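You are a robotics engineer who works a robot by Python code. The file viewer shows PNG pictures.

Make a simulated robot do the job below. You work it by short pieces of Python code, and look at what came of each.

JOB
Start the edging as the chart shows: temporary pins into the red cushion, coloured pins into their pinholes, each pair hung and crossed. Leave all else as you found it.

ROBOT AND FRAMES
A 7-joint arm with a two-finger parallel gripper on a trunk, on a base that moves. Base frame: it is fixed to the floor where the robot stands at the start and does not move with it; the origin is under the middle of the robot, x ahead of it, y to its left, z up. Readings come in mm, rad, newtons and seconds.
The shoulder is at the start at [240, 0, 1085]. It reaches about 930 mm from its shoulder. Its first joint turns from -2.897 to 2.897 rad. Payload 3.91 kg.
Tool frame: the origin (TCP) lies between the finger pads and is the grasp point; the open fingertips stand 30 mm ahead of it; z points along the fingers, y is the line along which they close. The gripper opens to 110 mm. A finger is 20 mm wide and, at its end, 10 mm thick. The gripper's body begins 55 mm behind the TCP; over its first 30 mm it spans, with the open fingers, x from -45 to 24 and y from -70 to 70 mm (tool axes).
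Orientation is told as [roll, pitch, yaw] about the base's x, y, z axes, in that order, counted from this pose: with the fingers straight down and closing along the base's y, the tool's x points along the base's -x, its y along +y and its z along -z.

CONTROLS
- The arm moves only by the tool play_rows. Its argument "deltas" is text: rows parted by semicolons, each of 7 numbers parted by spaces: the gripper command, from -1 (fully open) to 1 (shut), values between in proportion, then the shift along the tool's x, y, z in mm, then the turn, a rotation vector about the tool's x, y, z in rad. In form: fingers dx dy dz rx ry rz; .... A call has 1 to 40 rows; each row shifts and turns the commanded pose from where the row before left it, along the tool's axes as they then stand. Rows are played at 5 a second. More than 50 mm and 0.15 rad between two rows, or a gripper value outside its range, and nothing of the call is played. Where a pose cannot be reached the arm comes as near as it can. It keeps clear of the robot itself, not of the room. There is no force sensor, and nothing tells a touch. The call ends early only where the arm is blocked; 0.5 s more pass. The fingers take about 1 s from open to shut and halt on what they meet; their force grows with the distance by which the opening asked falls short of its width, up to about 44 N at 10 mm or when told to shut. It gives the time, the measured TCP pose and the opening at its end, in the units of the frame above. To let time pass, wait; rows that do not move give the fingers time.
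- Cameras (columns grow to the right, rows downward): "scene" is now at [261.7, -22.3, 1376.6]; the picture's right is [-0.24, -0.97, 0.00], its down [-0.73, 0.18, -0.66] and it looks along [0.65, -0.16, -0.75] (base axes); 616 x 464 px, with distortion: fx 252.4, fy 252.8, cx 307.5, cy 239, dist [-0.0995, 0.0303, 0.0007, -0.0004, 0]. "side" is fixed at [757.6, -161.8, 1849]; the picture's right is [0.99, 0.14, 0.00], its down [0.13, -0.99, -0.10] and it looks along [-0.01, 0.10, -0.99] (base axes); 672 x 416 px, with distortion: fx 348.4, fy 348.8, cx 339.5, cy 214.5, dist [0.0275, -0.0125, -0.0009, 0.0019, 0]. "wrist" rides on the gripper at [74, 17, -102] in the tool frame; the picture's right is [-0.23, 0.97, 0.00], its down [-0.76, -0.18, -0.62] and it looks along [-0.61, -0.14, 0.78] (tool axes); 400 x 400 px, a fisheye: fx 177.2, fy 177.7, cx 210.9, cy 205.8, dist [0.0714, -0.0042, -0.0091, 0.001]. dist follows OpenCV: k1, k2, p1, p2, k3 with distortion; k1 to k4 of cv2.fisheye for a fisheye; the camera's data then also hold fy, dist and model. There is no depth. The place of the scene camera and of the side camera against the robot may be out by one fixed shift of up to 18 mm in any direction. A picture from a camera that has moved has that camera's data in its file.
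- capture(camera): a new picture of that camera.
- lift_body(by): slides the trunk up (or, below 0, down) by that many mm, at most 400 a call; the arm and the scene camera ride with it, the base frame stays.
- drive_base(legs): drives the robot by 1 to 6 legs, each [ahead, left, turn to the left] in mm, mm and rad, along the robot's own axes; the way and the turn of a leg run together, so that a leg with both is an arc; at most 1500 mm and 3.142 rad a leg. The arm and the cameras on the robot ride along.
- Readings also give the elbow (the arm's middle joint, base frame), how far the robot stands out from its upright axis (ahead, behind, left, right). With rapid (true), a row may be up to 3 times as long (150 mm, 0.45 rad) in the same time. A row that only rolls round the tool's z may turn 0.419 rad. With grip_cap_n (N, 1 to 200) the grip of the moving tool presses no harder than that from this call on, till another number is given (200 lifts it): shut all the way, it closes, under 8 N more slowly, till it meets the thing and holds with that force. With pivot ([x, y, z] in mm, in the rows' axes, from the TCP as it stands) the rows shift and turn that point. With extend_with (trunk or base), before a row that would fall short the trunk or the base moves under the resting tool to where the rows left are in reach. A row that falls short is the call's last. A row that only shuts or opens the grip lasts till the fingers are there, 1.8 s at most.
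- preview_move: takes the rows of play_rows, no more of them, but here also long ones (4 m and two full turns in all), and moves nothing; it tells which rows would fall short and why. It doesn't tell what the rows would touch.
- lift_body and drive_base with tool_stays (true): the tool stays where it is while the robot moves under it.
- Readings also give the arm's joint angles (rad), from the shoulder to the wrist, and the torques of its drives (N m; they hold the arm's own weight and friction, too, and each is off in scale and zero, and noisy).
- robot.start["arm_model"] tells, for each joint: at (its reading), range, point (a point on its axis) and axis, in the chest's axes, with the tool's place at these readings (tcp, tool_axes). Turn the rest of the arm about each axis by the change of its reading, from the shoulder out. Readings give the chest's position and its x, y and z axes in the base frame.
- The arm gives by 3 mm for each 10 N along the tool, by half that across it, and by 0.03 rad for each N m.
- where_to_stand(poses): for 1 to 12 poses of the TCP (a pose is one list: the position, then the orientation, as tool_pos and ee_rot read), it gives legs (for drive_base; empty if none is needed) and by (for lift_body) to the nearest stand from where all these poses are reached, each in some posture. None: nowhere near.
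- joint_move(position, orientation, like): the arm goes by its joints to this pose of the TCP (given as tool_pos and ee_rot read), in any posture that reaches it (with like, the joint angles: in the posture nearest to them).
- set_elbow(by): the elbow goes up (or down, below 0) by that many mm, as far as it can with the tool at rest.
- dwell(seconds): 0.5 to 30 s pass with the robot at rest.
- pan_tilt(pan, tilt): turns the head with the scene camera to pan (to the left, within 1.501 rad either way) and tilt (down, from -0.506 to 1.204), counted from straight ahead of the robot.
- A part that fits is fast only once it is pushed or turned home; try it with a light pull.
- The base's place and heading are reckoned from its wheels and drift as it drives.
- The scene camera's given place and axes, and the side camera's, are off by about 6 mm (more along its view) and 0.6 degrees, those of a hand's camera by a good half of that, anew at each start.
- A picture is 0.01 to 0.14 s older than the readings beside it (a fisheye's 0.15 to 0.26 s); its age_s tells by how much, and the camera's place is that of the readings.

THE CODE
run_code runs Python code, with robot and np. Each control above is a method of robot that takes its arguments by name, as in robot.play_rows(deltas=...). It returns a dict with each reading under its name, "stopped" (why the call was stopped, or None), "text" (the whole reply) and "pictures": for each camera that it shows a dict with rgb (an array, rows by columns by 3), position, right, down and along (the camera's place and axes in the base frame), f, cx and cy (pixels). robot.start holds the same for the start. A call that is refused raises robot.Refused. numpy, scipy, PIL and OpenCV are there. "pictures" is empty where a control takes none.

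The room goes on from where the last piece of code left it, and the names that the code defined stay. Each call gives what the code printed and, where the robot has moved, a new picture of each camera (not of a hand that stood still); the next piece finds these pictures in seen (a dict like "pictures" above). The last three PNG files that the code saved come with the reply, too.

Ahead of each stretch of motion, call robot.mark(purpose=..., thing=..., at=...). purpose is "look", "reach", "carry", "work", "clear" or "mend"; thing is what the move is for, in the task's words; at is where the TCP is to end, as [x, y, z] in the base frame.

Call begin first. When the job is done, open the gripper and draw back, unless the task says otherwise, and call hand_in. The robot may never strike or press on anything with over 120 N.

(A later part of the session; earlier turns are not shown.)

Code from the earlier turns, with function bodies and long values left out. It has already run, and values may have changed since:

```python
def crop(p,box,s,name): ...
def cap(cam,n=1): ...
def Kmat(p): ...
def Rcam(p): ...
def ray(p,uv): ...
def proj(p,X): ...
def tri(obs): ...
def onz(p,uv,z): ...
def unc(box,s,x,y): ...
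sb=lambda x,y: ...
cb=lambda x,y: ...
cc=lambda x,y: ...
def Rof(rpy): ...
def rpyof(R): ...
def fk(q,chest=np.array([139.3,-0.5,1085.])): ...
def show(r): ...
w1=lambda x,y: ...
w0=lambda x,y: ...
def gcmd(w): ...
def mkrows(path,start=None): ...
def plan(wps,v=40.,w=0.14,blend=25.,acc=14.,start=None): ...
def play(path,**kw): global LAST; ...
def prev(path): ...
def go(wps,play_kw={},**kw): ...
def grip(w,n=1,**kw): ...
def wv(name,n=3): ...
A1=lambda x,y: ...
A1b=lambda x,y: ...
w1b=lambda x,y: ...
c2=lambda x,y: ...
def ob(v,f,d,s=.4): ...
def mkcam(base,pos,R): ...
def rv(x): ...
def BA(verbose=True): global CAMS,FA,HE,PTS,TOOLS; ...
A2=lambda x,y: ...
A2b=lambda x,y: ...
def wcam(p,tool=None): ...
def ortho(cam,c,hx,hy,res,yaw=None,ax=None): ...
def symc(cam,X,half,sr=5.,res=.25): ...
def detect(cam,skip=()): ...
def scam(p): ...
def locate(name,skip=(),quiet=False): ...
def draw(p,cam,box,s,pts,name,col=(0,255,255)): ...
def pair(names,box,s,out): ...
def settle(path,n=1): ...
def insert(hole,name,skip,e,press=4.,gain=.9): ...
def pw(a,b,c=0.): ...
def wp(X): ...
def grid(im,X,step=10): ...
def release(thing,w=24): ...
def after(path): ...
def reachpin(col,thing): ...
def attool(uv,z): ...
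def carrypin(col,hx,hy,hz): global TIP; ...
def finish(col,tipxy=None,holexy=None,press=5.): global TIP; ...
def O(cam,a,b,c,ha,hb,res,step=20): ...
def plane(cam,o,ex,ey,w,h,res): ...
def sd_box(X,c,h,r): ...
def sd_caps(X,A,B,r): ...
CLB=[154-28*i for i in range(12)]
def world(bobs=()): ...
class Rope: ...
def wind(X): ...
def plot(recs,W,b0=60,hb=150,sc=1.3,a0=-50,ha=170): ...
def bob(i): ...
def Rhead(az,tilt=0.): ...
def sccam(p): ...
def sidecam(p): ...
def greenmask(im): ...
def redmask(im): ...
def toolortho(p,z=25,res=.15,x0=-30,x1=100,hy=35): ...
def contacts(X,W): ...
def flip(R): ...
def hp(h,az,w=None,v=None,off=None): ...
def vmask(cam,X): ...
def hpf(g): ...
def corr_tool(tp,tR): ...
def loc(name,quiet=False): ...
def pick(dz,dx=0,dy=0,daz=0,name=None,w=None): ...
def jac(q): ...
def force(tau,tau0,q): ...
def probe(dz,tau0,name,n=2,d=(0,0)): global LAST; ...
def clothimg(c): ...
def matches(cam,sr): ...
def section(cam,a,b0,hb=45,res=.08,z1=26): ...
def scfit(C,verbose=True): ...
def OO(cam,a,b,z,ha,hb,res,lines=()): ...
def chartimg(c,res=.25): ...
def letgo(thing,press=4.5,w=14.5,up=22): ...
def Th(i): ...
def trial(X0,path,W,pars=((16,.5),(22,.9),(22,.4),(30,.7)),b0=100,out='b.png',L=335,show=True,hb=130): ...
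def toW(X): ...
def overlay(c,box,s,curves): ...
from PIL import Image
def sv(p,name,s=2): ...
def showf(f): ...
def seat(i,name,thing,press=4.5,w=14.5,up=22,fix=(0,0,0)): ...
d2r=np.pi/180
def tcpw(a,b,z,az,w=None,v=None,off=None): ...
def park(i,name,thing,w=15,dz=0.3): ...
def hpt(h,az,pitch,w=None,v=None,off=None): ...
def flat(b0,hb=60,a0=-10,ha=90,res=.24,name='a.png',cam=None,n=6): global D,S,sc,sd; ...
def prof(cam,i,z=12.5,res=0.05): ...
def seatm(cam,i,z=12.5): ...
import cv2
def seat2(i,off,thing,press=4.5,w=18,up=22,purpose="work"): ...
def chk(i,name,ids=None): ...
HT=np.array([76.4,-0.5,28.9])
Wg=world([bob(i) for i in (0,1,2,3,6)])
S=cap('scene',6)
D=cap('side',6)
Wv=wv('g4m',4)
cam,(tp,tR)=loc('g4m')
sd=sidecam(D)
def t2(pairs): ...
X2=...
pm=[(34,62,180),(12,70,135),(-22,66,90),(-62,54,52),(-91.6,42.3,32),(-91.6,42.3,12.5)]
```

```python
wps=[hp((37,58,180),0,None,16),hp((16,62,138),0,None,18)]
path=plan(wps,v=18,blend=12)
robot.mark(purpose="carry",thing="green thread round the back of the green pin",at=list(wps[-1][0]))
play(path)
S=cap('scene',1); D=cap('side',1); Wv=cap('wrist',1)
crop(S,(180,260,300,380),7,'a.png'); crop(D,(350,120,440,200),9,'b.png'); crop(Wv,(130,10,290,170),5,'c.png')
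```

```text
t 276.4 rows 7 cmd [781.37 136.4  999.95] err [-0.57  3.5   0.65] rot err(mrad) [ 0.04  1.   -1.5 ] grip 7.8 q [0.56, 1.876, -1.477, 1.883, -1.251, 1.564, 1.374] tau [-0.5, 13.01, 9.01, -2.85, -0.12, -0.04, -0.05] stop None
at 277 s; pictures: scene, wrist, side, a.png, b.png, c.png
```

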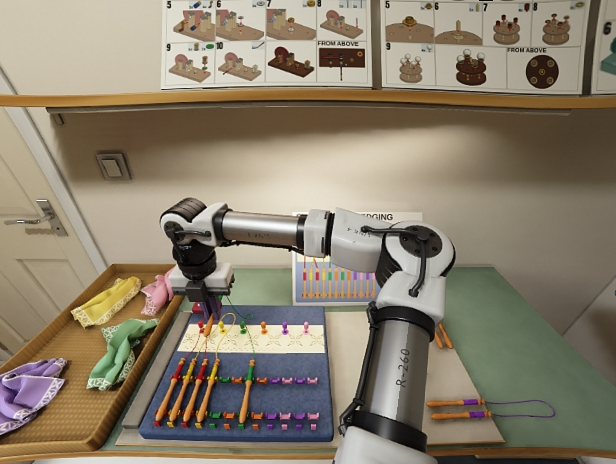

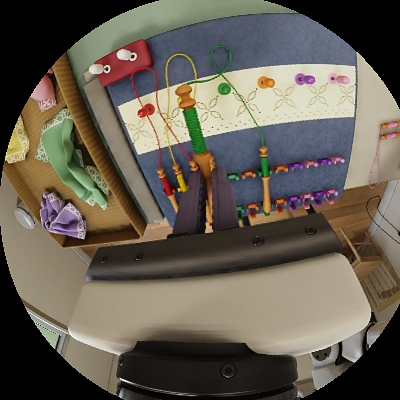

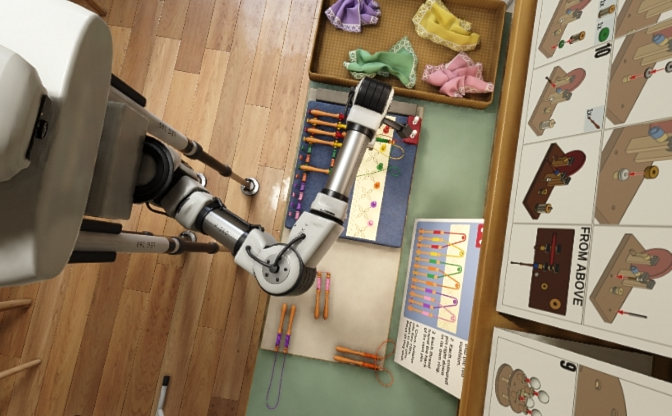

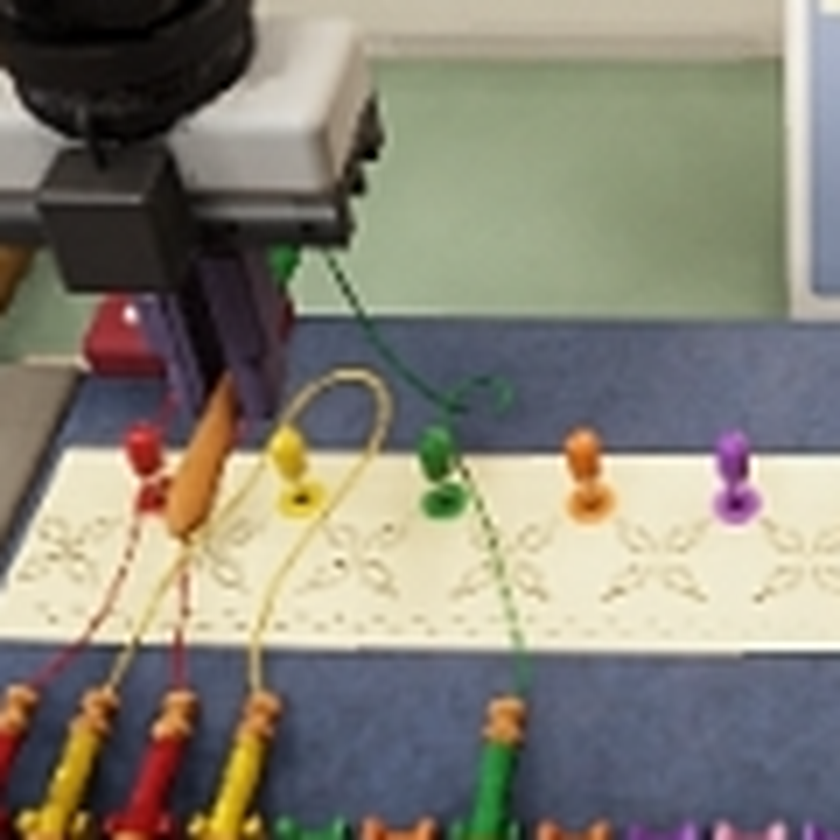

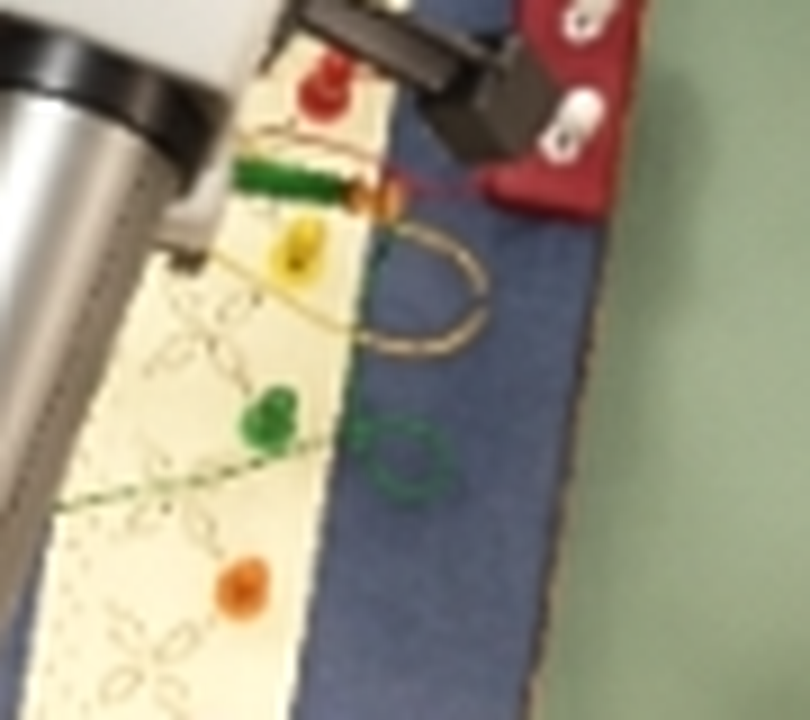

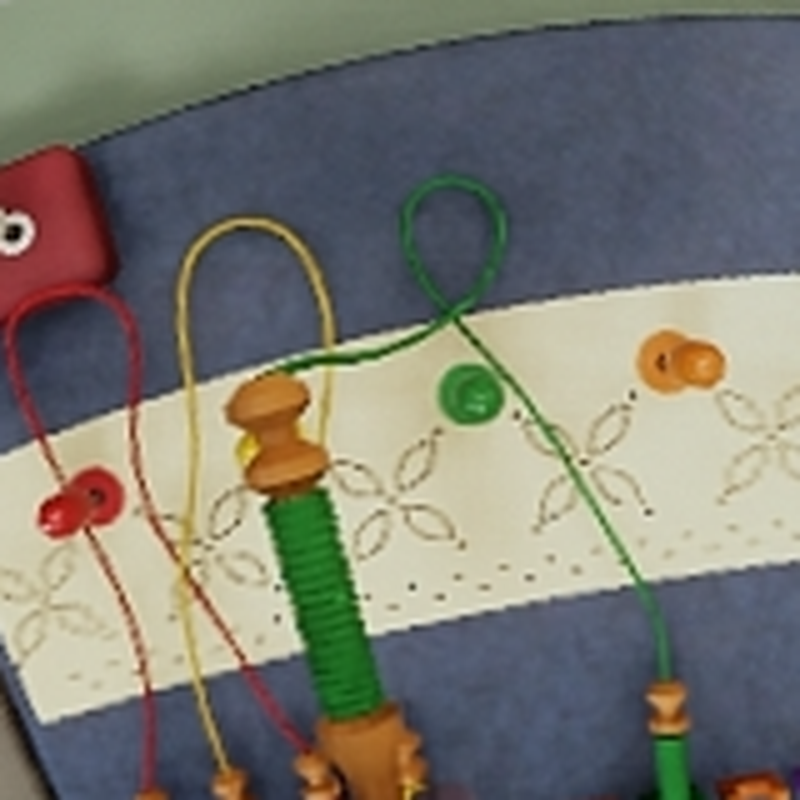

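```python
X3=np.array([(-91.6,-13.7,12.5),(-68,-14,3),(-24,8,1),(0,20,1),(22,27,1),(40,32,1),(54,26,1),(56,12,2),(44,4,4),(30,12,7),(22,27,12),(17,45,35),(16,56,80),(16,62,138)],float)
print(np.linalg.norm(np.diff(X3,axis=0),axis=1).sum())
pm=[(10,35,215),(15,0,262),(66,-8,218),(88,28,182),(68,68,152),(18,70,116),(-30,58,80),(-65,48,50),(-91.6,42.3,32),(-91.6,42.3,12.5)]
res=trial(X3,pm,Wg,pars=((13,0.9),(18,0.5),(24,0.9),(32,0.7)),b0=20,L=348,hb=110,out='a.png')
pm=[(10,35,215),(15,0,262),(66,-12,218),(88,16,184),(72,56,154),(20,60,116),(-30,52,80),(-65,46,50),(-91.6,42.3,32),(-91.6,42.3,12.5)]
res=trial(X3,pm,Wg,pars=((13,0.9),(18,0.5),(24,0.9),(32,0.7)),b0=20,L=348,hb=110,out='b.png')
```

```text
355.6441683567846
13 0.9 [0, 0, 1, 0, 0, 0] max a 64 max z 1 crossings [8, 48]
18 0.5 [0, 0, 1, 0, 0, 0] max a 63 max z 1 crossings [9, 51]
24 0.9 [0, 0, 1, 0, 0, 0] max a 64 max z 1 crossings [10, 51]
32 0.7 [0, 0, 1, 0, 0, 0] max a 61 max z 1 crossings [9, 61]
13 0.9 [0, 0, 1, 0, 0, 0] max a 65 max z 1 crossings [8, 43]
18 0.5 [0, 0, 1, 0, 0, 0] max a 63 max z 1 crossings [8, 46]
24 0.9 [0, 0, 1, 0, 0, 0] max a 65 max z 1 crossings [9, 47]
32 0.7 [0, 0, 1, 0, 0, 0] max a 62 max z 1 crossings [8, 58]
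at 277 s; pictures: a.png, b.png
```

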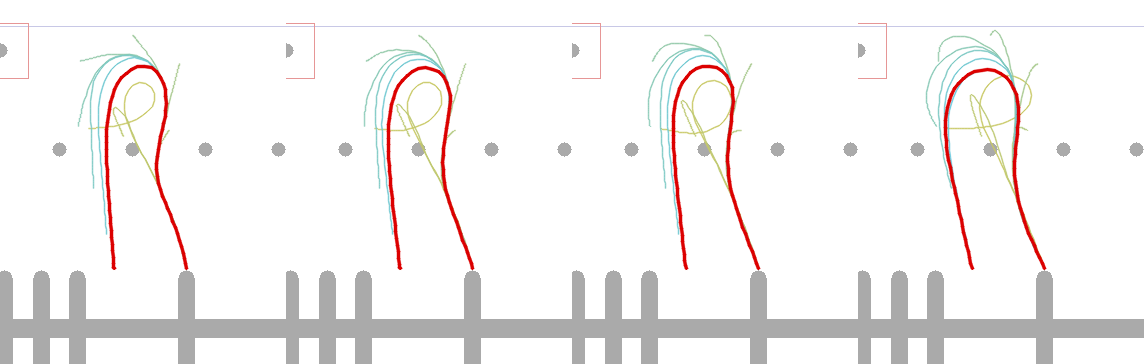

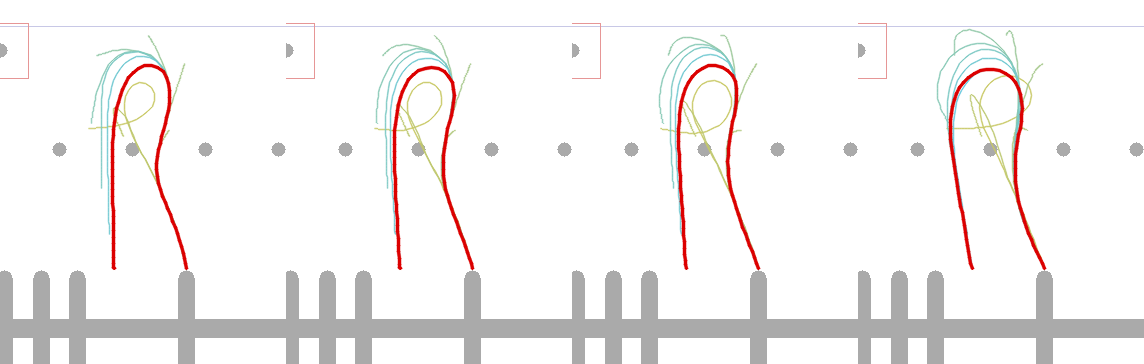

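```python
wps=[hp((10,35,215),0,None,22),hp((14,0,264),0,None,18),hp((68,-10,220),0,None,16),hp((90,30,184),0,None,15),hp((68,74,153),0,None,15)]
path=plan(wps,v=18,blend=14)
print(len(path), np.max([p[0][0] for p in path]))
robot.mark(purpose="mend",thing="twisted curl in the green thread",at=list(wps[-1][0]))
play(path)
S=cap('scene',1); D=cap('side',1); Wv=cap('wrist',1)
crop(S,(180,260,300,380),7,'a.png'); crop(D,(350,120,440,200),9,'b.png'); crop(Wv,(130,30,290,190),5,'c.png')
```

```text
20 851.0709972162672
t 280.9 rows 20 cmd [ 833.8   146.36 1014.95] err [ 0.4   1.84 -1.45] rot err(mrad) [-1.96  1.08 -1.5 ] grip 7.8 q [0.471, 1.871, -1.492, 1.67, -1.264, 1.62, 1.255] tau [0.41, 14.74, 9.36, -2.32, -0.12, -0.08, 0.02] stop None
at 281 s; pictures: scene, wrist, side, a.png, b.png, c.png
```

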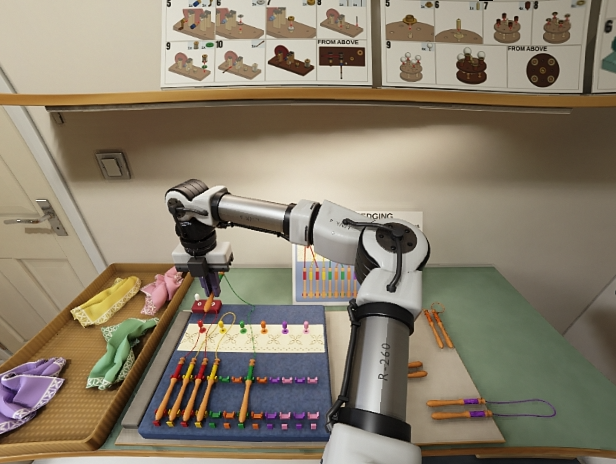

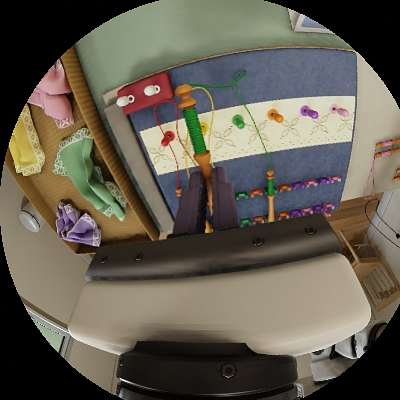

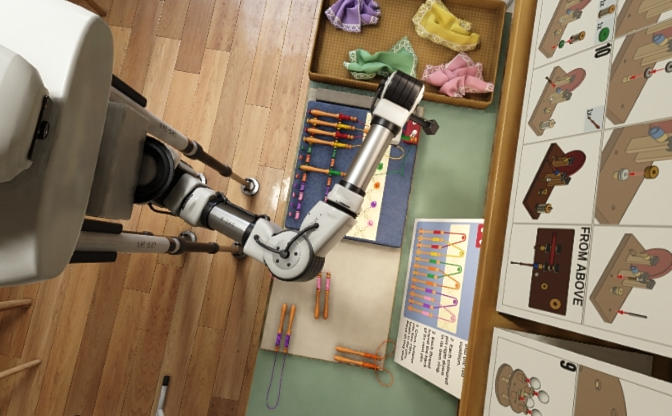

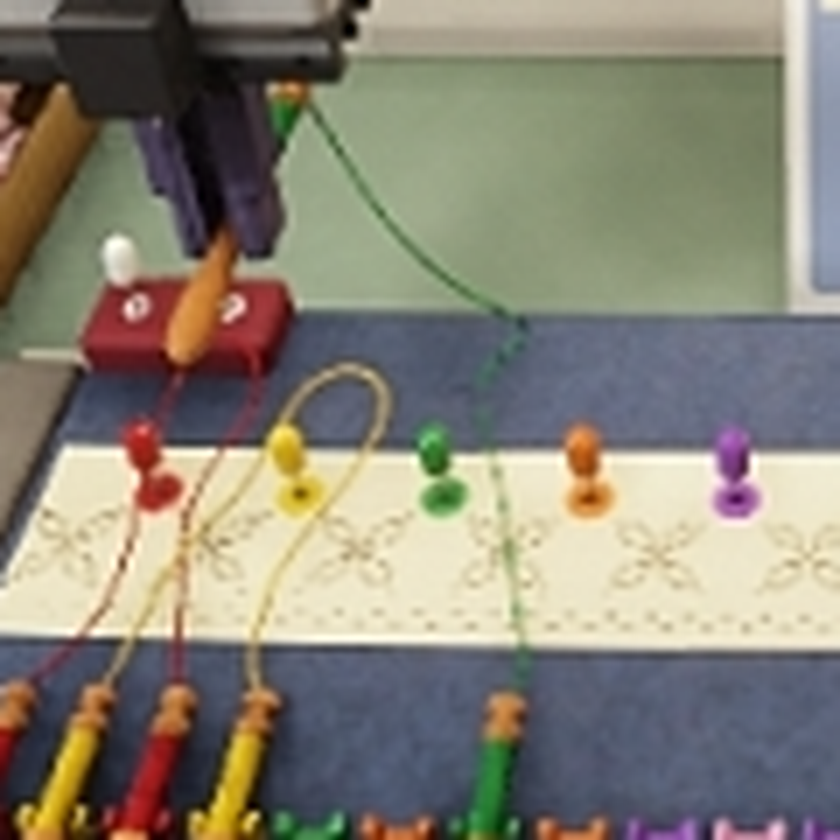

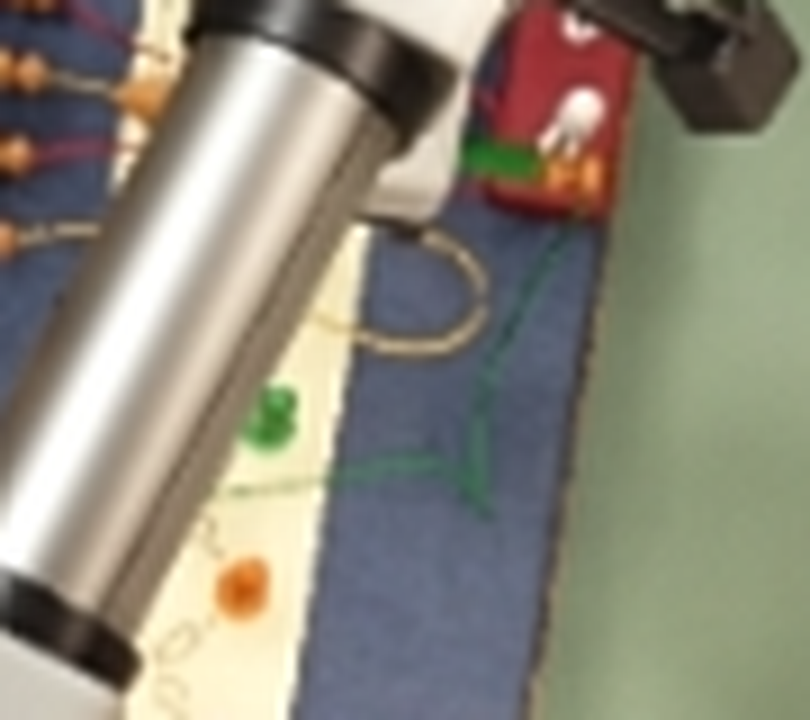

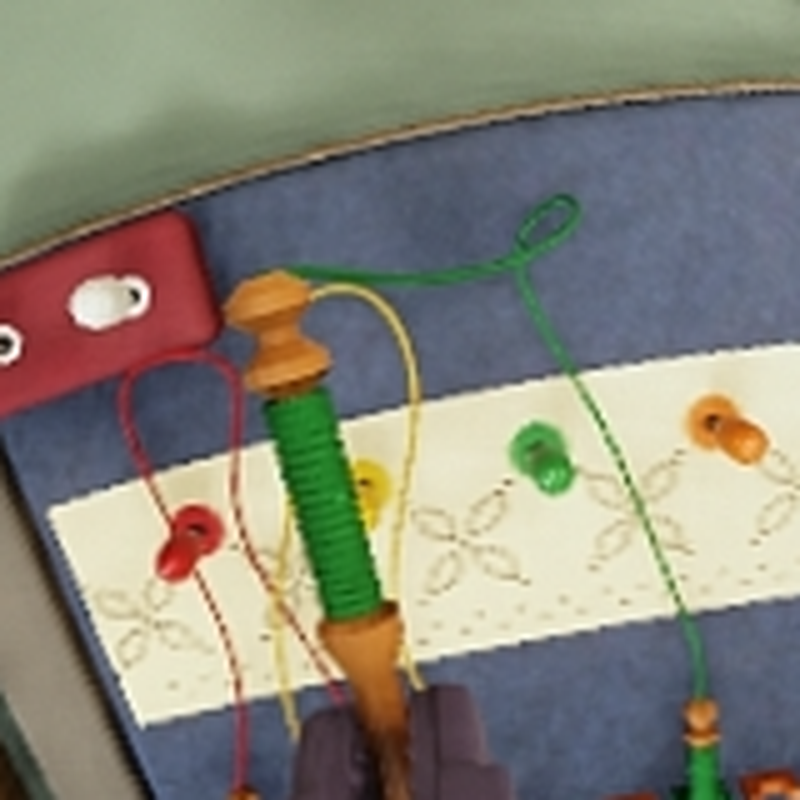

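```python
import time as _t
from scipy.linalg import cho_factor, cho_solve
def _ptrans(v,a,b):
    c=np.cross(a,b); d=a@b
    return v*d+np.cross(c,v)+c*(c@v)/(1+d)
def azv(az): return np.array([np.cos(az),np.sin(az),0.])
class Rod:
    def __init__(s,X,tw,ell=24,mu=0.8,L=350,N=44,gam=1.0,azB=0.,azA=0.):
        X=np.array(X,float); d=np.r_[0,np.cumsum(np.linalg.norm(np.diff(X,axis=0),axis=1))]
        t=np.linspace(0,d[-1],N+1); s.X=np.stack([np.interp(t,d,X[:,k]) for k in range(3)],1)
        s.N=N; s.l=L/N; s.L=L; s.kb=ell**3/s.l**3; s.kt=gam*ell**3/L; s.mu=mu; s.ks=800.; s.kc=200.
        D=np.diff(np.eye(N+1),2,axis=0); s.B=s.kb*D.T@D; s.B3=np.kron(s.B,np.eye(3))
        s.azB=azB; s.azA=azA; s.th=tw*2*np.pi; s.raw=s.rawtw(s.X); s.lam=np.zeros(N+1); s.nrm=np.tile([0,0,1.],(N+1,1))
    def tang(s,X):
        e=np.diff(X,axis=0); n=np.linalg.norm(e,axis=1)
        return np.vstack([azv(s.azB),e/n[:,None],-azv(s.azA)]),n
    def rawtw(s,X):
        T,_=s.tang(X)
        a=T[:-1]; b=T[1:]; q=np.c_[1+(a*b).sum(1),np.cross(a,b)]
        while len(q)>1:
            if len(q)%2: q=np.vstack([q,[1,0,0,0]])
            p=q[0::2]; r=q[1::2]
            q=np.c_[r[:,0]*p[:,0]-(r[:,1:]*p[:,1:]).sum(1), r[:,:1]*p[:,1:]+p[:,:1]*r[:,1:]+np.cross(r[:,1:],p[:,1:])]
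            q/=np.linalg.norm(q,axis=1)[:,None]
        w,x,y,z=q[0]; v=np.array([2*(x*z+w*y),2*(y*z-w*x),1-2*(x*x+y*y)])
        up=np.array([0,0,1.])
        return np.arctan2(np.cross(v,up)@T[-1],v@up)
    def twist(s,X):
        r=s.rawtw(X); return s.th+(r-s.raw+np.pi)%(2*np.pi)-np.pi, r
    def sdf(s,X,W):
        # ground: mat at -38, pillow box, cushion box; capsules
        d=X[:,2]+38.; n=np.tile([0,0,1.],(len(X),1))
        for c,h in (((-78,0,-30),(173,195,30)),((76,150,5),(21,42,17))):
            p=X-c; q=np.abs(p)-(np.array(h)-2); m=np.maximum(q,0); mn=np.linalg.norm(m,axis=1); k=q.argmax(1)
            dd=mn+np.minimum(q.max(1),0)-2
            nn=np.where(mn[:,None]>0,m/np.maximum(mn,1e-9)[:,None],np.eye(3)[k])*np.sign(p+1e-9)
            u=dd<d; d=np.where(u,dd,d); n[u]=nn[u]
        A,Bc,r=W; ab=Bc-A; t=np.clip(((X[:,None]-A)*ab).sum(2)/(ab*ab).sum(1),0,1); v=X[:,None]-(A+t[...,None]*ab); vn=np.linalg.norm(v,axis=2)
        dc=vn-np.maximum(r,4.2); j=dc.argmin(1); i=np.arange(len(X))
        return (d-1,n),(dc[i,j]-1,v[i,j]/np.maximum(vn[i,j],1e-9)[:,None])
    def en(s,X,X0,W,grad=False):
        e=np.diff(X,axis=0); n=np.linalg.norm(e,axis=1); th,raw=s.twist(X)
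        cs=s.sdf(X,W); dx=X-X0; dt=dx-s.nrm*(dx*s.nrm).sum(1)[:,None]; sl=np.sqrt((dt*dt).sum(1)+0.02**2)
        cv=0.02*s.l
        E=0.5*s.ks*((n-s.l)**2).sum()+0.5*(X*(s.B@X)).sum()+s.l*X[:,2].sum()+0.5*s.kt*th*th+s.mu*(s.lam*sl).sum()+0.5*cv*(dx*dx).sum()
        msk=np.ones(s.N+1); msk[:2]=0; msk[-2:]=0
        pen=[np.maximum(-cs[0][0],0),np.maximum(-cs[1][0],0)*msk]
        E+=0.5*s.kc*(pen[0]**2+pen[1]**2).sum()
        if not grad: return E
        u=e/n[:,None]; T,_=s.tang(X); kb=2*np.cross(T[:-1],T[1:])/np.maximum(1+(T[:-1]*T[1:]).sum(1),0.15)[:,None]
        ge=s.ks*(n-s.l)[:,None]*u+s.kt*th*(kb[:-1]+kb[1:])/(2*n[:,None])
        G=s.B@X+cv*dx; G[:,2]+=s.l; G[1:]+=ge; G[:-1]-=ge
        G+=(s.mu*s.lam/sl)[:,None]*dt
        I=np.eye(3); Hn=cv*I+(s.mu*s.lam/sl)[:,None,None]*(I-s.nrm[:,:,None]*s.nrm[:,None,:])
        for (d,nn),pp in zip(cs,pen):
            G-=s.kc*pp[:,None]*nn; Hn=Hn+(s.kc*(pp>0))[:,None,None]*nn[:,:,None]*nn[:,None,:]
        uu=u[:,:,None]*u[:,None,:]; He=s.ks*uu+(s.ks*np.maximum(1-s.l/n,0))[:,None,None]*(I-uu)
        H=s.B3.copy().reshape(s.N+1,3,s.N+1,3); i=np.arange(s.N+1); j=i[:-1]
        H[i,:,i,:]+=Hn; H[j,:,j,:]+=He; H[j+1,:,j+1,:]+=He; H[j,:,j+1,:]-=He; H[j+1,:,j,:]-=He
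        return E,G,H.reshape(3*s.N+3,-1),th,raw,pen,cs
    def step(s,h,W,az=None,it=7):
        X0=s.X.copy(); X=X0.copy(); X[-1]=h
        if az is not None: s.azA=az
        for k in range(it):
            E,G,H,th,raw,pen,cs=s.en(X,X0,W,True); s.th,s.raw=th,raw
            d=np.zeros_like(X); d[1:-1]=-cho_solve(cho_factor(H[3:-3,3:-3],check_finite=False),G[1:-1].ravel(),check_finite=False).reshape(-1,3)
            m=np.abs(d).max()
            if m<0.02: break
            a=min(1,3/m)
            for _ in range(6):
                if s.en(X+a*d,X0,W)<E: break
                a*=0.4
            X=X+a*d
        E,G,H,s.th,s.raw,pen,cs=s.en(X,X0,W,True); s.X=X
        u=pen[1]>pen[0]; lam=s.kc*np.maximum(pen[0],pen[1]); s.nrm=np.where(u[:,None],cs[1][1],cs[0][1]); s.lam=0.5*s.lam+0.5*np.minimum(lam,12*s.l)
    def move(s,wps,W,ds=2.5,rec=None):
        for w in wps:
            h0=s.X[-1].copy(); a0=s.azA; h1=np.array(w[:3],float); a1=w[3]*d2r if len(w)>3 else a0
            n=int(max(np.linalg.norm(h1-h0)/ds,abs(a1-a0)/0.04,4))
            for k in range(1,n+1): s.step(h0+(h1-h0)*k/n,W,a0+(a1-a0)*k/n)
            if rec is not None: rec.append(s.X.copy())
        return s
    def flip(s):
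        s.X=s.X[::-1].copy(); s.lam=s.lam[::-1].copy(); s.nrm=s.nrm[::-1].copy(); s.azA,s.azB=s.azB,s.azA; s.raw=s.rawtw(s.X); return s
def hang(i,top,tw,**kw):
    b=CLB[i]; X=[(-91.6,b,12.5),(-62,b+1,14),(-40,b+3,40),(-45,b+4,100),top]
    return Rod(X,tw,**kw)
# sign check of the twist gradient and of the yaw
R_=hang(6,(-56,-8,302),-1.5); Xt=R_.X+np.random.RandomState(0).randn(*R_.X.shape)*0.5
R_.th,R_.raw=R_.twist(Xt); T,n=R_.tang(Xt); kb=2*np.cross(T[:-1],T[1:])/(1+(T[:-1]*T[1:]).sum(1))[:,None]; ge=(kb[:-1]+kb[1:])/(2*n[:,None])
dX=np.zeros_like(Xt); dX[10]=[1e-4,2e-4,0]
print(R_.twist(Xt+dX)[0]-R_.th,(ge*np.diff(dX,axis=0)).sum())
R_.azA=0.1; print(R_.twist(Xt)[0]-R_.th)
t0=_t.time(); R_=hang(6,(-56,-8,302),-1.5); R_.move([(-56,-8,302)]*6,Wg); print(_t.time()-t0, R_.th/2/np.pi); print(R_.X[::4].round(0))
```

```text
-5.603820495636569e-06 -5.603817160701715e-06
0.08720502936843744
0.37742042541503906 -1.3745398163154763
[[-92. -14.  12.]
 [-63. -12.   1.]
 [-38. -23.  12.]
 [-37. -27.  43.]
 [-42. -23.  74.]
 [-46. -19. 106.]
 [-48. -15. 138.]
 [-50. -13. 171.]
 [-52. -11. 203.]
 [-54.  -9. 236.]
 [-55.  -8. 269.]
 [-56.  -8. 302.]]
at 281 s; pictures: none, as the robot has not moved
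```

```python
def show(items,W,b0,hb,out,obs=None):
    ims=[]
    for lab,rec in items:
        im=np.ascontiguousarray(plot(rec,W,b0=b0,hb=hb,sc=1.3,a0=-25,ha=140))
        cv2.putText(im,lab,(3,14),0,0.42,(0,0,0),1); ims.append(im)
    rows=[np.hstack(ims[i:i+5]) for i in range(0,len(ims),5)]
    wmax=max(r.shape[1] for r in rows); rows=[np.pad(r,((0,0),(0,wmax-r.shape[1]),(0,0)),constant_values=255) for r in rows]
    Image.fromarray(np.vstack(rows)).save(out)
run1=[(9,2,247),(44,3,180),(33,62,152),(-12,77,100),(-60,63,55),(-88.6,43.4,32.8)]
items=[]; t0=_t.time()
for ell in (16,24):
    for tw in (0.5,-0.5,-1.0,-1.5,-2.5):
        R_=hang(6,(-56,-8,302),tw,ell=ell); R_.move([(-56,-8,302)]*4,Wg); rec=[R_.X.copy()]
        R_.move(run1,Wg,rec=rec); items.append((f'ell{ell} tw{tw} end{R_.th/2/np.pi:.1f} z{R_.X[8:-10,2].max():.0f}',rec))
print(_t.time()-t0)
show(items,Wg,20,105,'a.png')
```

```text
50.45612859725952
at 281 s; pictures: a.png
```

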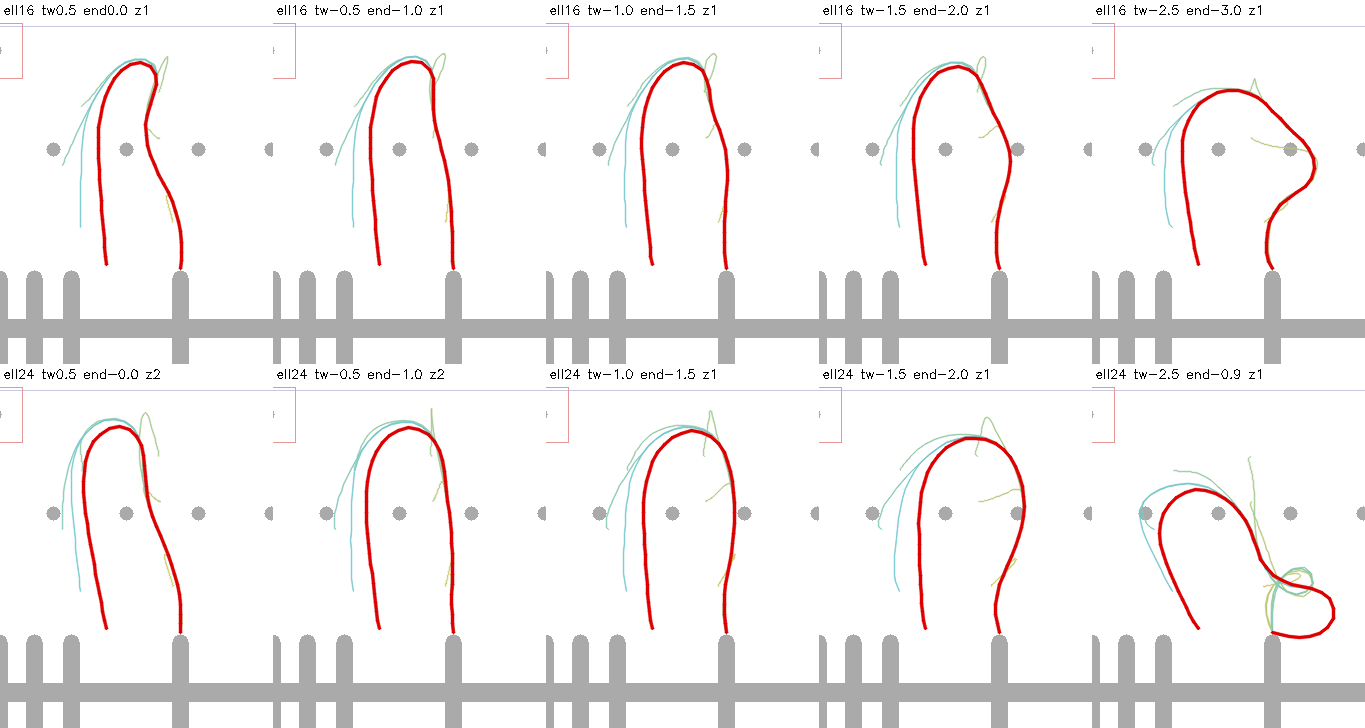

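```python
def skew(v):
    z=np.zeros(len(v)); return np.stack([np.stack([z,-v[:,2],v[:,1]],1),np.stack([v[:,2],z,-v[:,0]],1),np.stack([-v[:,1],v[:,0],z],1)],1)
def resamp(X,N):
    X=np.array(X,float); d=np.r_[0,np.cumsum(np.linalg.norm(np.diff(X,axis=0),axis=1))]
    t=np.linspace(0,d[-1],N+1); return np.stack([np.interp(t,d,X[:,k]) for k in range(3)],1)
def frames(X,roll=0.):
    e=np.diff(X,axis=0); t=e/np.linalg.norm(e,axis=1)[:,None]
    y=np.cross([0,0,1.],t[0]); y/=np.linalg.norm(y); y=y*np.cos(roll)+np.cross(t[0],y)*np.sin(roll); out=[]
    for i in range(len(t)):
        if i: y=_ptrans(y,t[i-1],t[i])
        out.append(np.stack([t[i],y,np.cross(t[i],y)],1))
    return np.array(out)
def expm(w):
    a=np.linalg.norm(w,axis=1)[:,None,None]+1e-12; K=skew(w)/a
    return np.eye(3)+np.sin(a)*K+(1-np.cos(a))*K@K
def logm(R):
    v=0.5*np.stack([R[:,2,1]-R[:,1,2],R[:,0,2]-R[:,2,0],R[:,1,0]-R[:,0,1]],1); sn=np.linalg.norm(v,axis=1); cs=0.5*(np.trace(R,axis1=1,axis2=2)-1)
    return v*(np.arctan2(sn,cs)/np.maximum(sn,1e-12))[:,None]
class Chain:
    sdf=Rod.sdf
    def __init__(s,X,rest,ell=22,mu=0.8,L=350,N=35,roll=0.,rd=0.02,k0=1.0):
        X=resamp(X,N); s.N=N; s.l=L/N; s.x0=X[0].copy(); s.h=X[-1].copy(); s.R=frames(X,roll); s.k=ell**3/s.l; s.mu=mu; s.kc=100.; s.kp=100.; s.rd=rd
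        F=frames(resamp(rest,N)); s.Q=expm(k0*logm(F[:-1].transpose(0,2,1)@F[1:]))
        s.lam=np.zeros(N+1); s.nrm=np.tile([0,0,1.],(N+1,1)); s.X=s.pos(s.R); s.Lo=np.tril(np.ones((N+1,N)),-1)
    def pos(s,R): return s.x0+np.vstack([np.zeros(3),np.cumsum(s.l*R[:,:,0],0)])
    def en(s,R,X0,R0,W,grad=False):
        N=s.N; X=s.pos(R); r=logm(s.Q.transpose(0,2,1)@R[:-1].transpose(0,2,1)@R[1:])
        cs=s.sdf(X,W); dx=X-X0; dt=dx-s.nrm*(dx*s.nrm).sum(1)[:,None]; sl=np.sqrt((dt*dt).sum(1)+0.03**2); cv=0.01*s.l
        msk=np.ones(N+1); msk[:2]=0; msk[-2:]=0
        pen=[np.maximum(-cs[0][0],0),np.maximum(-cs[1][0],0)*msk]; ee=X[-1]-s.h
        w=logm(R@R0.transpose(0,2,1)); cr=s.rd*s.k/N
        E=0.5*s.k*(r*r).sum()+s.l*X[:,2].sum()+s.mu*(s.lam*sl).sum()+0.5*cv*(dx*dx).sum()+0.5*s.kc*(pen[0]**2+pen[1]**2).sum()+0.5*s.kp*ee@ee+0.5*cr*(w*w).sum()
        if not grad: return E
        I=np.eye(3); fr=s.mu*s.lam/sl
        G=cv*dx+fr[:,None]*dt; G[:,2]+=s.l; G[-1]+=s.kp*ee
        Hn=cv*I+fr[:,None,None]*(I-s.nrm[:,:,None]*s.nrm[:,None,:]); Hn[-1]+=s.kp*I
        for (d,nn),pp in zip(cs,pen):
            G-=s.kc*pp[:,None]*nn; Hn=Hn+(s.kc*(pp>0))[:,None,None]*nn[:,:,None]*nn[:,None,:]
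        Fs=np.cumsum(G[::-1],0)[::-1][1:]; Hs=np.cumsum(Hn[::-1],0)[::-1][1:]; t=R[:,:,0]; J=-s.l*skew(t)
        g=s.l*np.cross(t,Fs)+cr*w; tq=s.k*np.einsum('nij,nj->ni',R[1:],r); g[1:]+=tq; g[:-1]-=tq
        i=np.arange(N); M=Hs[np.maximum(i[:,None],i[None,:])]
        H=(J.transpose(0,2,1)[:,None]@M@J[None,:]).transpose(0,2,1,3).copy()
        ten=np.clip(-(Fs*t).sum(1),0,1500)*s.l
        H[i,:,i,:]+=cr*I+ten[:,None,None]*(I-t[:,:,None]*t[:,None,:]); j=i[:-1]
        H[j,:,j,:]+=s.k*I; H[j+1,:,j+1,:]+=s.k*I; H[j,:,j+1,:]-=s.k*I; H[j+1,:,j,:]-=s.k*I
        return E,g,H.reshape(3*N,-1),pen,cs,X
    def step(s,h,W,it=5):
        X0=s.X.copy(); R0=s.R.copy(); R=R0; s.h=np.array(h,float)
        for k in range(it):
            E,g,H,pen,cs,X=s.en(R,X0,R0,W,True)
            d=-np.linalg.solve(H,g.ravel()).reshape(-1,3); m=np.abs(d).max()
            if m<1e-3: break
            a=min(1,0.25/m)
            for _ in range(5):
                Rn=expm(a*d)@R
                if s.en(Rn,X0,R0,W)<E: break
                a*=0.4
            R=Rn
        s.R=R; s.X=s.pos(R); cs=s.sdf(s.X,W); pen=[np.maximum(-c[0],0) for c in cs]; pen[1][:2]=0; pen[1][-2:]=0
        u=pen[1]>pen[0]; lam=s.kc*np.maximum(pen[0],pen[1]); s.nrm=np.where(u[:,None],cs[1][1],cs[0][1]); s.lam=0.5*s.lam+0.5*np.minimum(lam,12*s.l)
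    def move(s,wps,W,ds=3,rec=None):
        for w in wps:
            h0=s.h.copy(); h1=np.array(w[:3],float); n=int(max(np.linalg.norm(h1-h0)/ds,5))
            for k in range(1,n+1): s.step(h0+(h1-h0)*k/n,W)
            if rec is not None: rec.append(s.X.copy())
        return s
def Urest(r,L=350):
    a=(L-np.pi*r)/2; th=np.linspace(0,np.pi,20)
    return np.vstack([[0,0,0],np.c_[a+r*np.sin(th),r-r*np.cos(th),0*th],[0,2*r,0]])
def hangc(i,top,rest,W,**kw):
    b=CLB[i]; X=[(-91.6,b,12.5),(-62,b+2,14),(-40,b+5,40),(-45,b+5,100),top]
    return Chain(X,rest,**kw).move([top]*5,W)
items=[]; t0=_t.time()
for ell in (16,24):
    for roll in (0,1.57,3.14):
        R_=hangc(6,(-56,-8,302),Urest(13),Wg,ell=ell,roll=roll); rec=[R_.X.copy()]
        R_.move(run1,Wg,rec=rec); items.append((f'ell{ell} roll{roll} z{R_.X[8:-10,2].max():.0f}',rec))
print(_t.time()-t0)
show(items,Wg,20,105,'a.png')
```

```text
12.43407416343689
at 281 s; pictures: a.png
```

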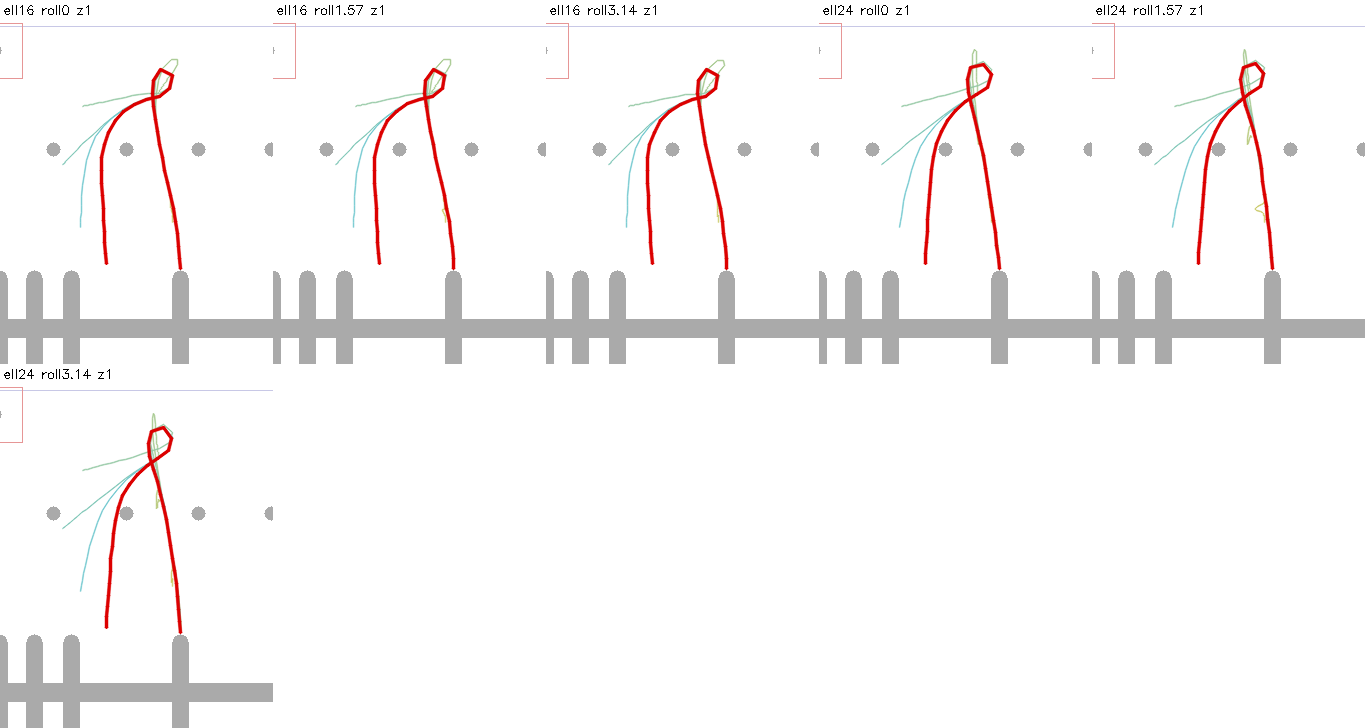

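```python
import copy
run2a=[(-45,48,110),(0,32,225),(15,19,250),(41.6,20.2,187)]
run2b=[(37,58,180),(16,62,138)]
run3=[(10,35,215),(14,0,264),(68,-10,220),(90,30,184),(68,74,153)]
items=[]; keep={}; t0=_t.time()
for ell,mu,r in ((24,0.8,15),(30,0.8,13),(30,0.5,15),(36,0.8,14),(30,1.0,17)):
    R_=hangc(6,(-56,-8,302),Urest(r),Wg,ell=ell,mu=mu); rec=[]
    R_.move(run1,Wg); rec.append(R_.X.copy()); items.append((f'ell{ell} mu{mu} r{r} run1',[R_.X.copy()]))
    R_.move(run2a,Wg); k=R_.X[:,0].argmax(); print(ell,mu,r,'apex',R_.X[k].round(0), 'a,b at z=80',np.interp(80,R_.X[k:,2],R_.X[k:,0]).round(0),np.interp(80,R_.X[k:,2],R_.X[k:,1]).round(0))
    R_.move(run2b,Wg); items.append((f'run2',[R_.X.copy()]))
    R_.move(run3,Wg); items.append((f'run3 z{R_.X[17,2]:.0f}',[R_.X.copy()])); keep[(ell,mu,r)]=R_
print(_t.time()-t0)
items=[items[3*i+j] for j in range(3) for i in range(5)]
show(items,Wg,20,105,'a.png')
```

```text
24 0.8 15 apex [66. 34. 19.] a,b at z=80 49.0 25.0
30 0.8 13 apex [69. 31. 19.] a,b at z=80 50.0 23.0
30 0.5 15 apex [69. 31. 19.] a,b at z=80 50.0 24.0
36 0.8 14 apex [71. 30. 20.] a,b at z=80 50.0 23.0
30 1.0 17 apex [69. 31. 20.] a,b at z=80 50.0 24.0
29.127259492874146
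at 281 s; pictures: a.png
```

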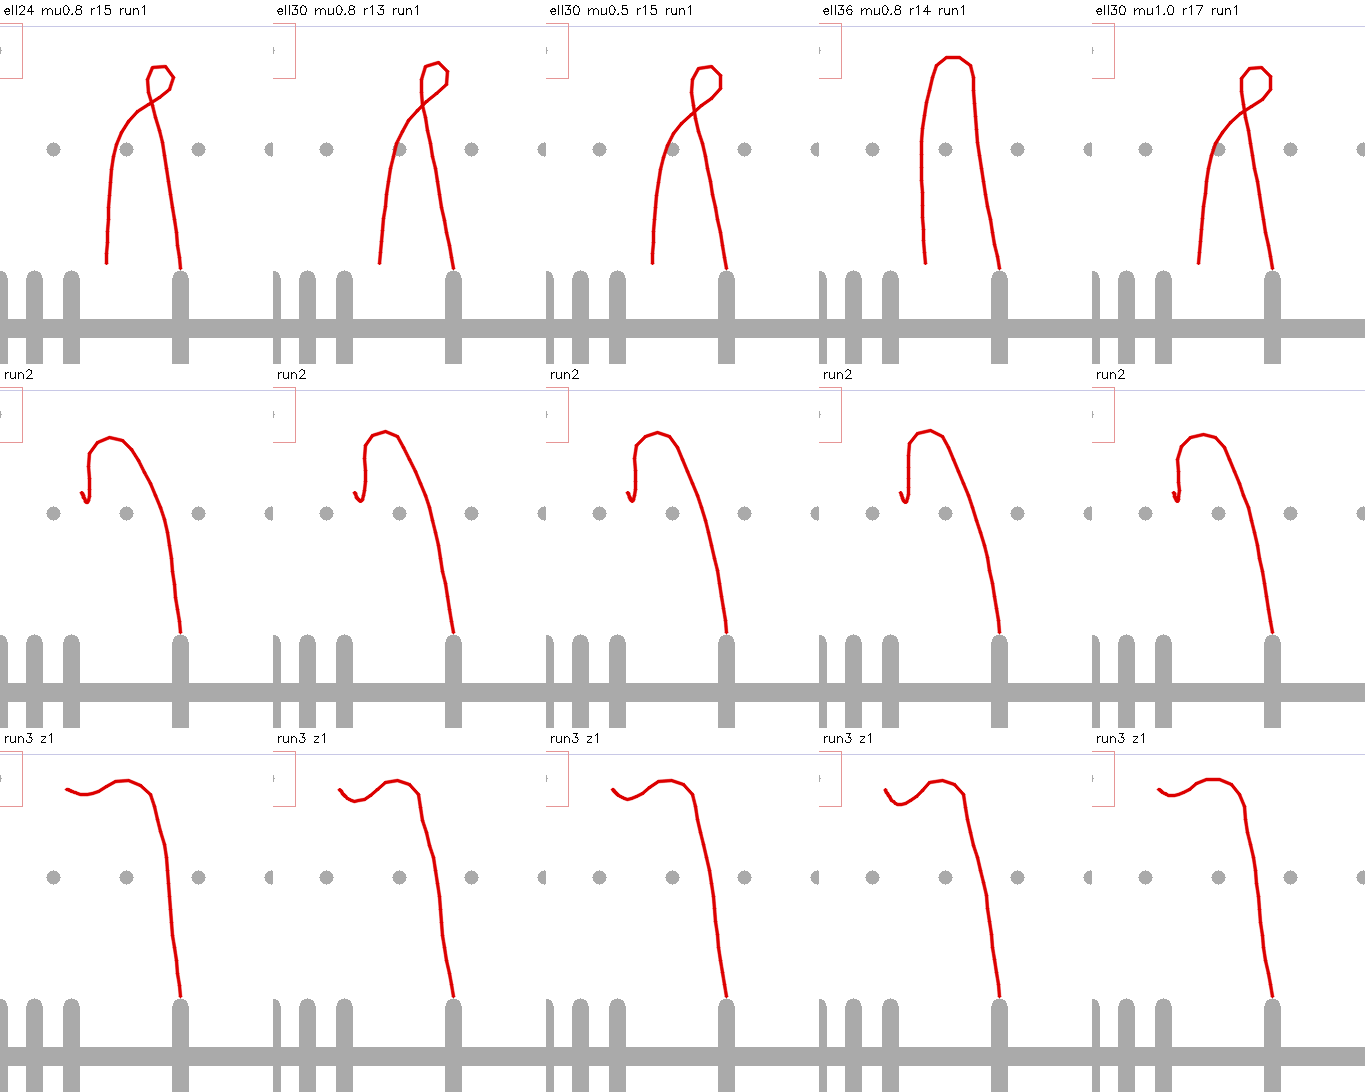

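```python
class ChainT(Chain):
    def __init__(s,X,rest,tw=0.,ke=1.0,azB=0.,azA=0.,**kw):
        Chain.__init__(s,X,rest,**kw); s.ke=ke*s.k; s.azB=azB; s.azA=azA
        s.raw=s.rawt(s.R); s.tau=np.zeros(2); s.pend=0.
        # total twist of this start shape, measured like Rod.rawtw
        s.tau=np.array([0.,0.]); s.want=tw*2*np.pi
        tot=-(s.raw[1]-s.raw[0])
        s.tau=np.array([s.raw[0],s.raw[1]])
        s.tot0=s.tau[0]-s.tau[1]
    def rawt(s,R):
        out=[]
        for u,F in ((azv(s.azB),R[0]),(-azv(s.azA),R[-1])):
            t=F[:,0]; v=_ptrans(np.array([0,0,1.]),u,t); out.append(np.arctan2(np.cross(v,F[:,2])@t,v@F[:,2]))
        return np.array(out)
    def tw(s,R):
        r=s.rawt(R); return s.tau+(r-s.raw+np.pi)%(2*np.pi)-np.pi,r
    def en(s,R,X0,R0,W,grad=False):
        tau,raw=s.tw(R); Et=0.5*s.ke*(tau@tau)
        if not grad: return Chain.en(s,R,X0,R0,W)+Et
        s.tau,s.raw=tau,raw
        E,g,H,pen,cs,X=Chain.en(s,R,X0,R0,W,True)
        for k,(i,u) in enumerate(((0,azv(s.azB)),(s.N-1,-azv(s.azA)))):
            t=R[i][:,0]; j=(u+t)/max(1+u@t,0.2); g[i]+=s.ke*tau[k]*j; H[3*i:3*i+3,3*i:3*i+3]+=s.ke*np.outer(j,j)
        return E+Et,g,H,pen,cs,X
    def addtw(s,turns,W):
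        n=int(abs(turns)*25)+1
        for _ in range(n):
            s.tau[1]-=turns*2*np.pi/n; s.step(s.h,W)
        return s
def hangT(i,top,rest,W,tw,flipU=False,**kw):
    b=CLB[i]; X=[(-91.6,b,12.5),(-62,b+2,14),(-40,b+5,40),(-45,b+5,100),top]
    C=ChainT(X,rest,**kw); t0=C.tot0/2/np.pi
    # vertical C with normal +b: twist is a whole number plus the half turn between the two bobbins' up axes
    C.tau=np.array([0.,0.]) ; C.base=t0
    C.move([top]*2,W); C.addtw(tw,W); C.move([top]*3,W); return C
C=hangT(6,(-56,-8,302),Urest(14),Wg,0,ell=30); print(C.base,C.raw,C.tau)
```

```text
0.4825064254994393 [-0.02 -3.04] [-0.02 -0.01]
at 281 s; pictures: none, as the robot has not moved
```

```python
items=[]; keep={}; t0=_t.time()
cases=((1.5,1.),(0.5,1.),(-0.5,1.),(-1.5,1.),(-1.5,0.02))
for tw,ke in cases:
    R_=hangT(6,(-56,-8,302),Urest(14),Wg,tw,ell=30,ke=ke); rec=[R_.X.copy()]
    R_.move(run1,Wg); rec.append(R_.X.copy()); items.append((f'tw{tw} ke{ke} run1',rec))
    R_.move(run2a,Wg); k=R_.X[:,0].argmax(); print(tw,ke,'apex',R_.X[k].round(0), 'a,b at z=80',np.interp(80,R_.X[k:,2],R_.X[k:,0]).round(0),np.interp(80,R_.X[k:,2],R_.X[k:,1]).round(0)); rec=[R_.X.copy()]
    R_.move(run2b,Wg); items.append((f'run2',rec+[R_.X.copy()]))
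    R_.move(run3,Wg); items.append((f'run3 z{R_.X[17,2]:.0f}',[R_.X.copy()])); keep[(tw,ke)]=R_
print(_t.time()-t0)
items=[items[3*i+j] for j in range(3) for i in range(5)]
show(items,Wg,20,105,'a.png')
```

```text
1.5 1.0 apex [42. 58. 15.] a,b at z=80 36.0 33.0
0.5 1.0 apex [66. 36. 19.] a,b at z=80 49.0 26.0
-0.5 1.0 apex [63. 34. 29.] a,b at z=80 50.0 22.0
-1.5 1.0 apex [ 42.  20. 185.] a,b at z=80 42.0 20.0
-1.5 0.02 apex [69. 22. 19.] a,b at z=80 50.0 20.0
34.269904136657715
at 281 s; pictures: a.png
```

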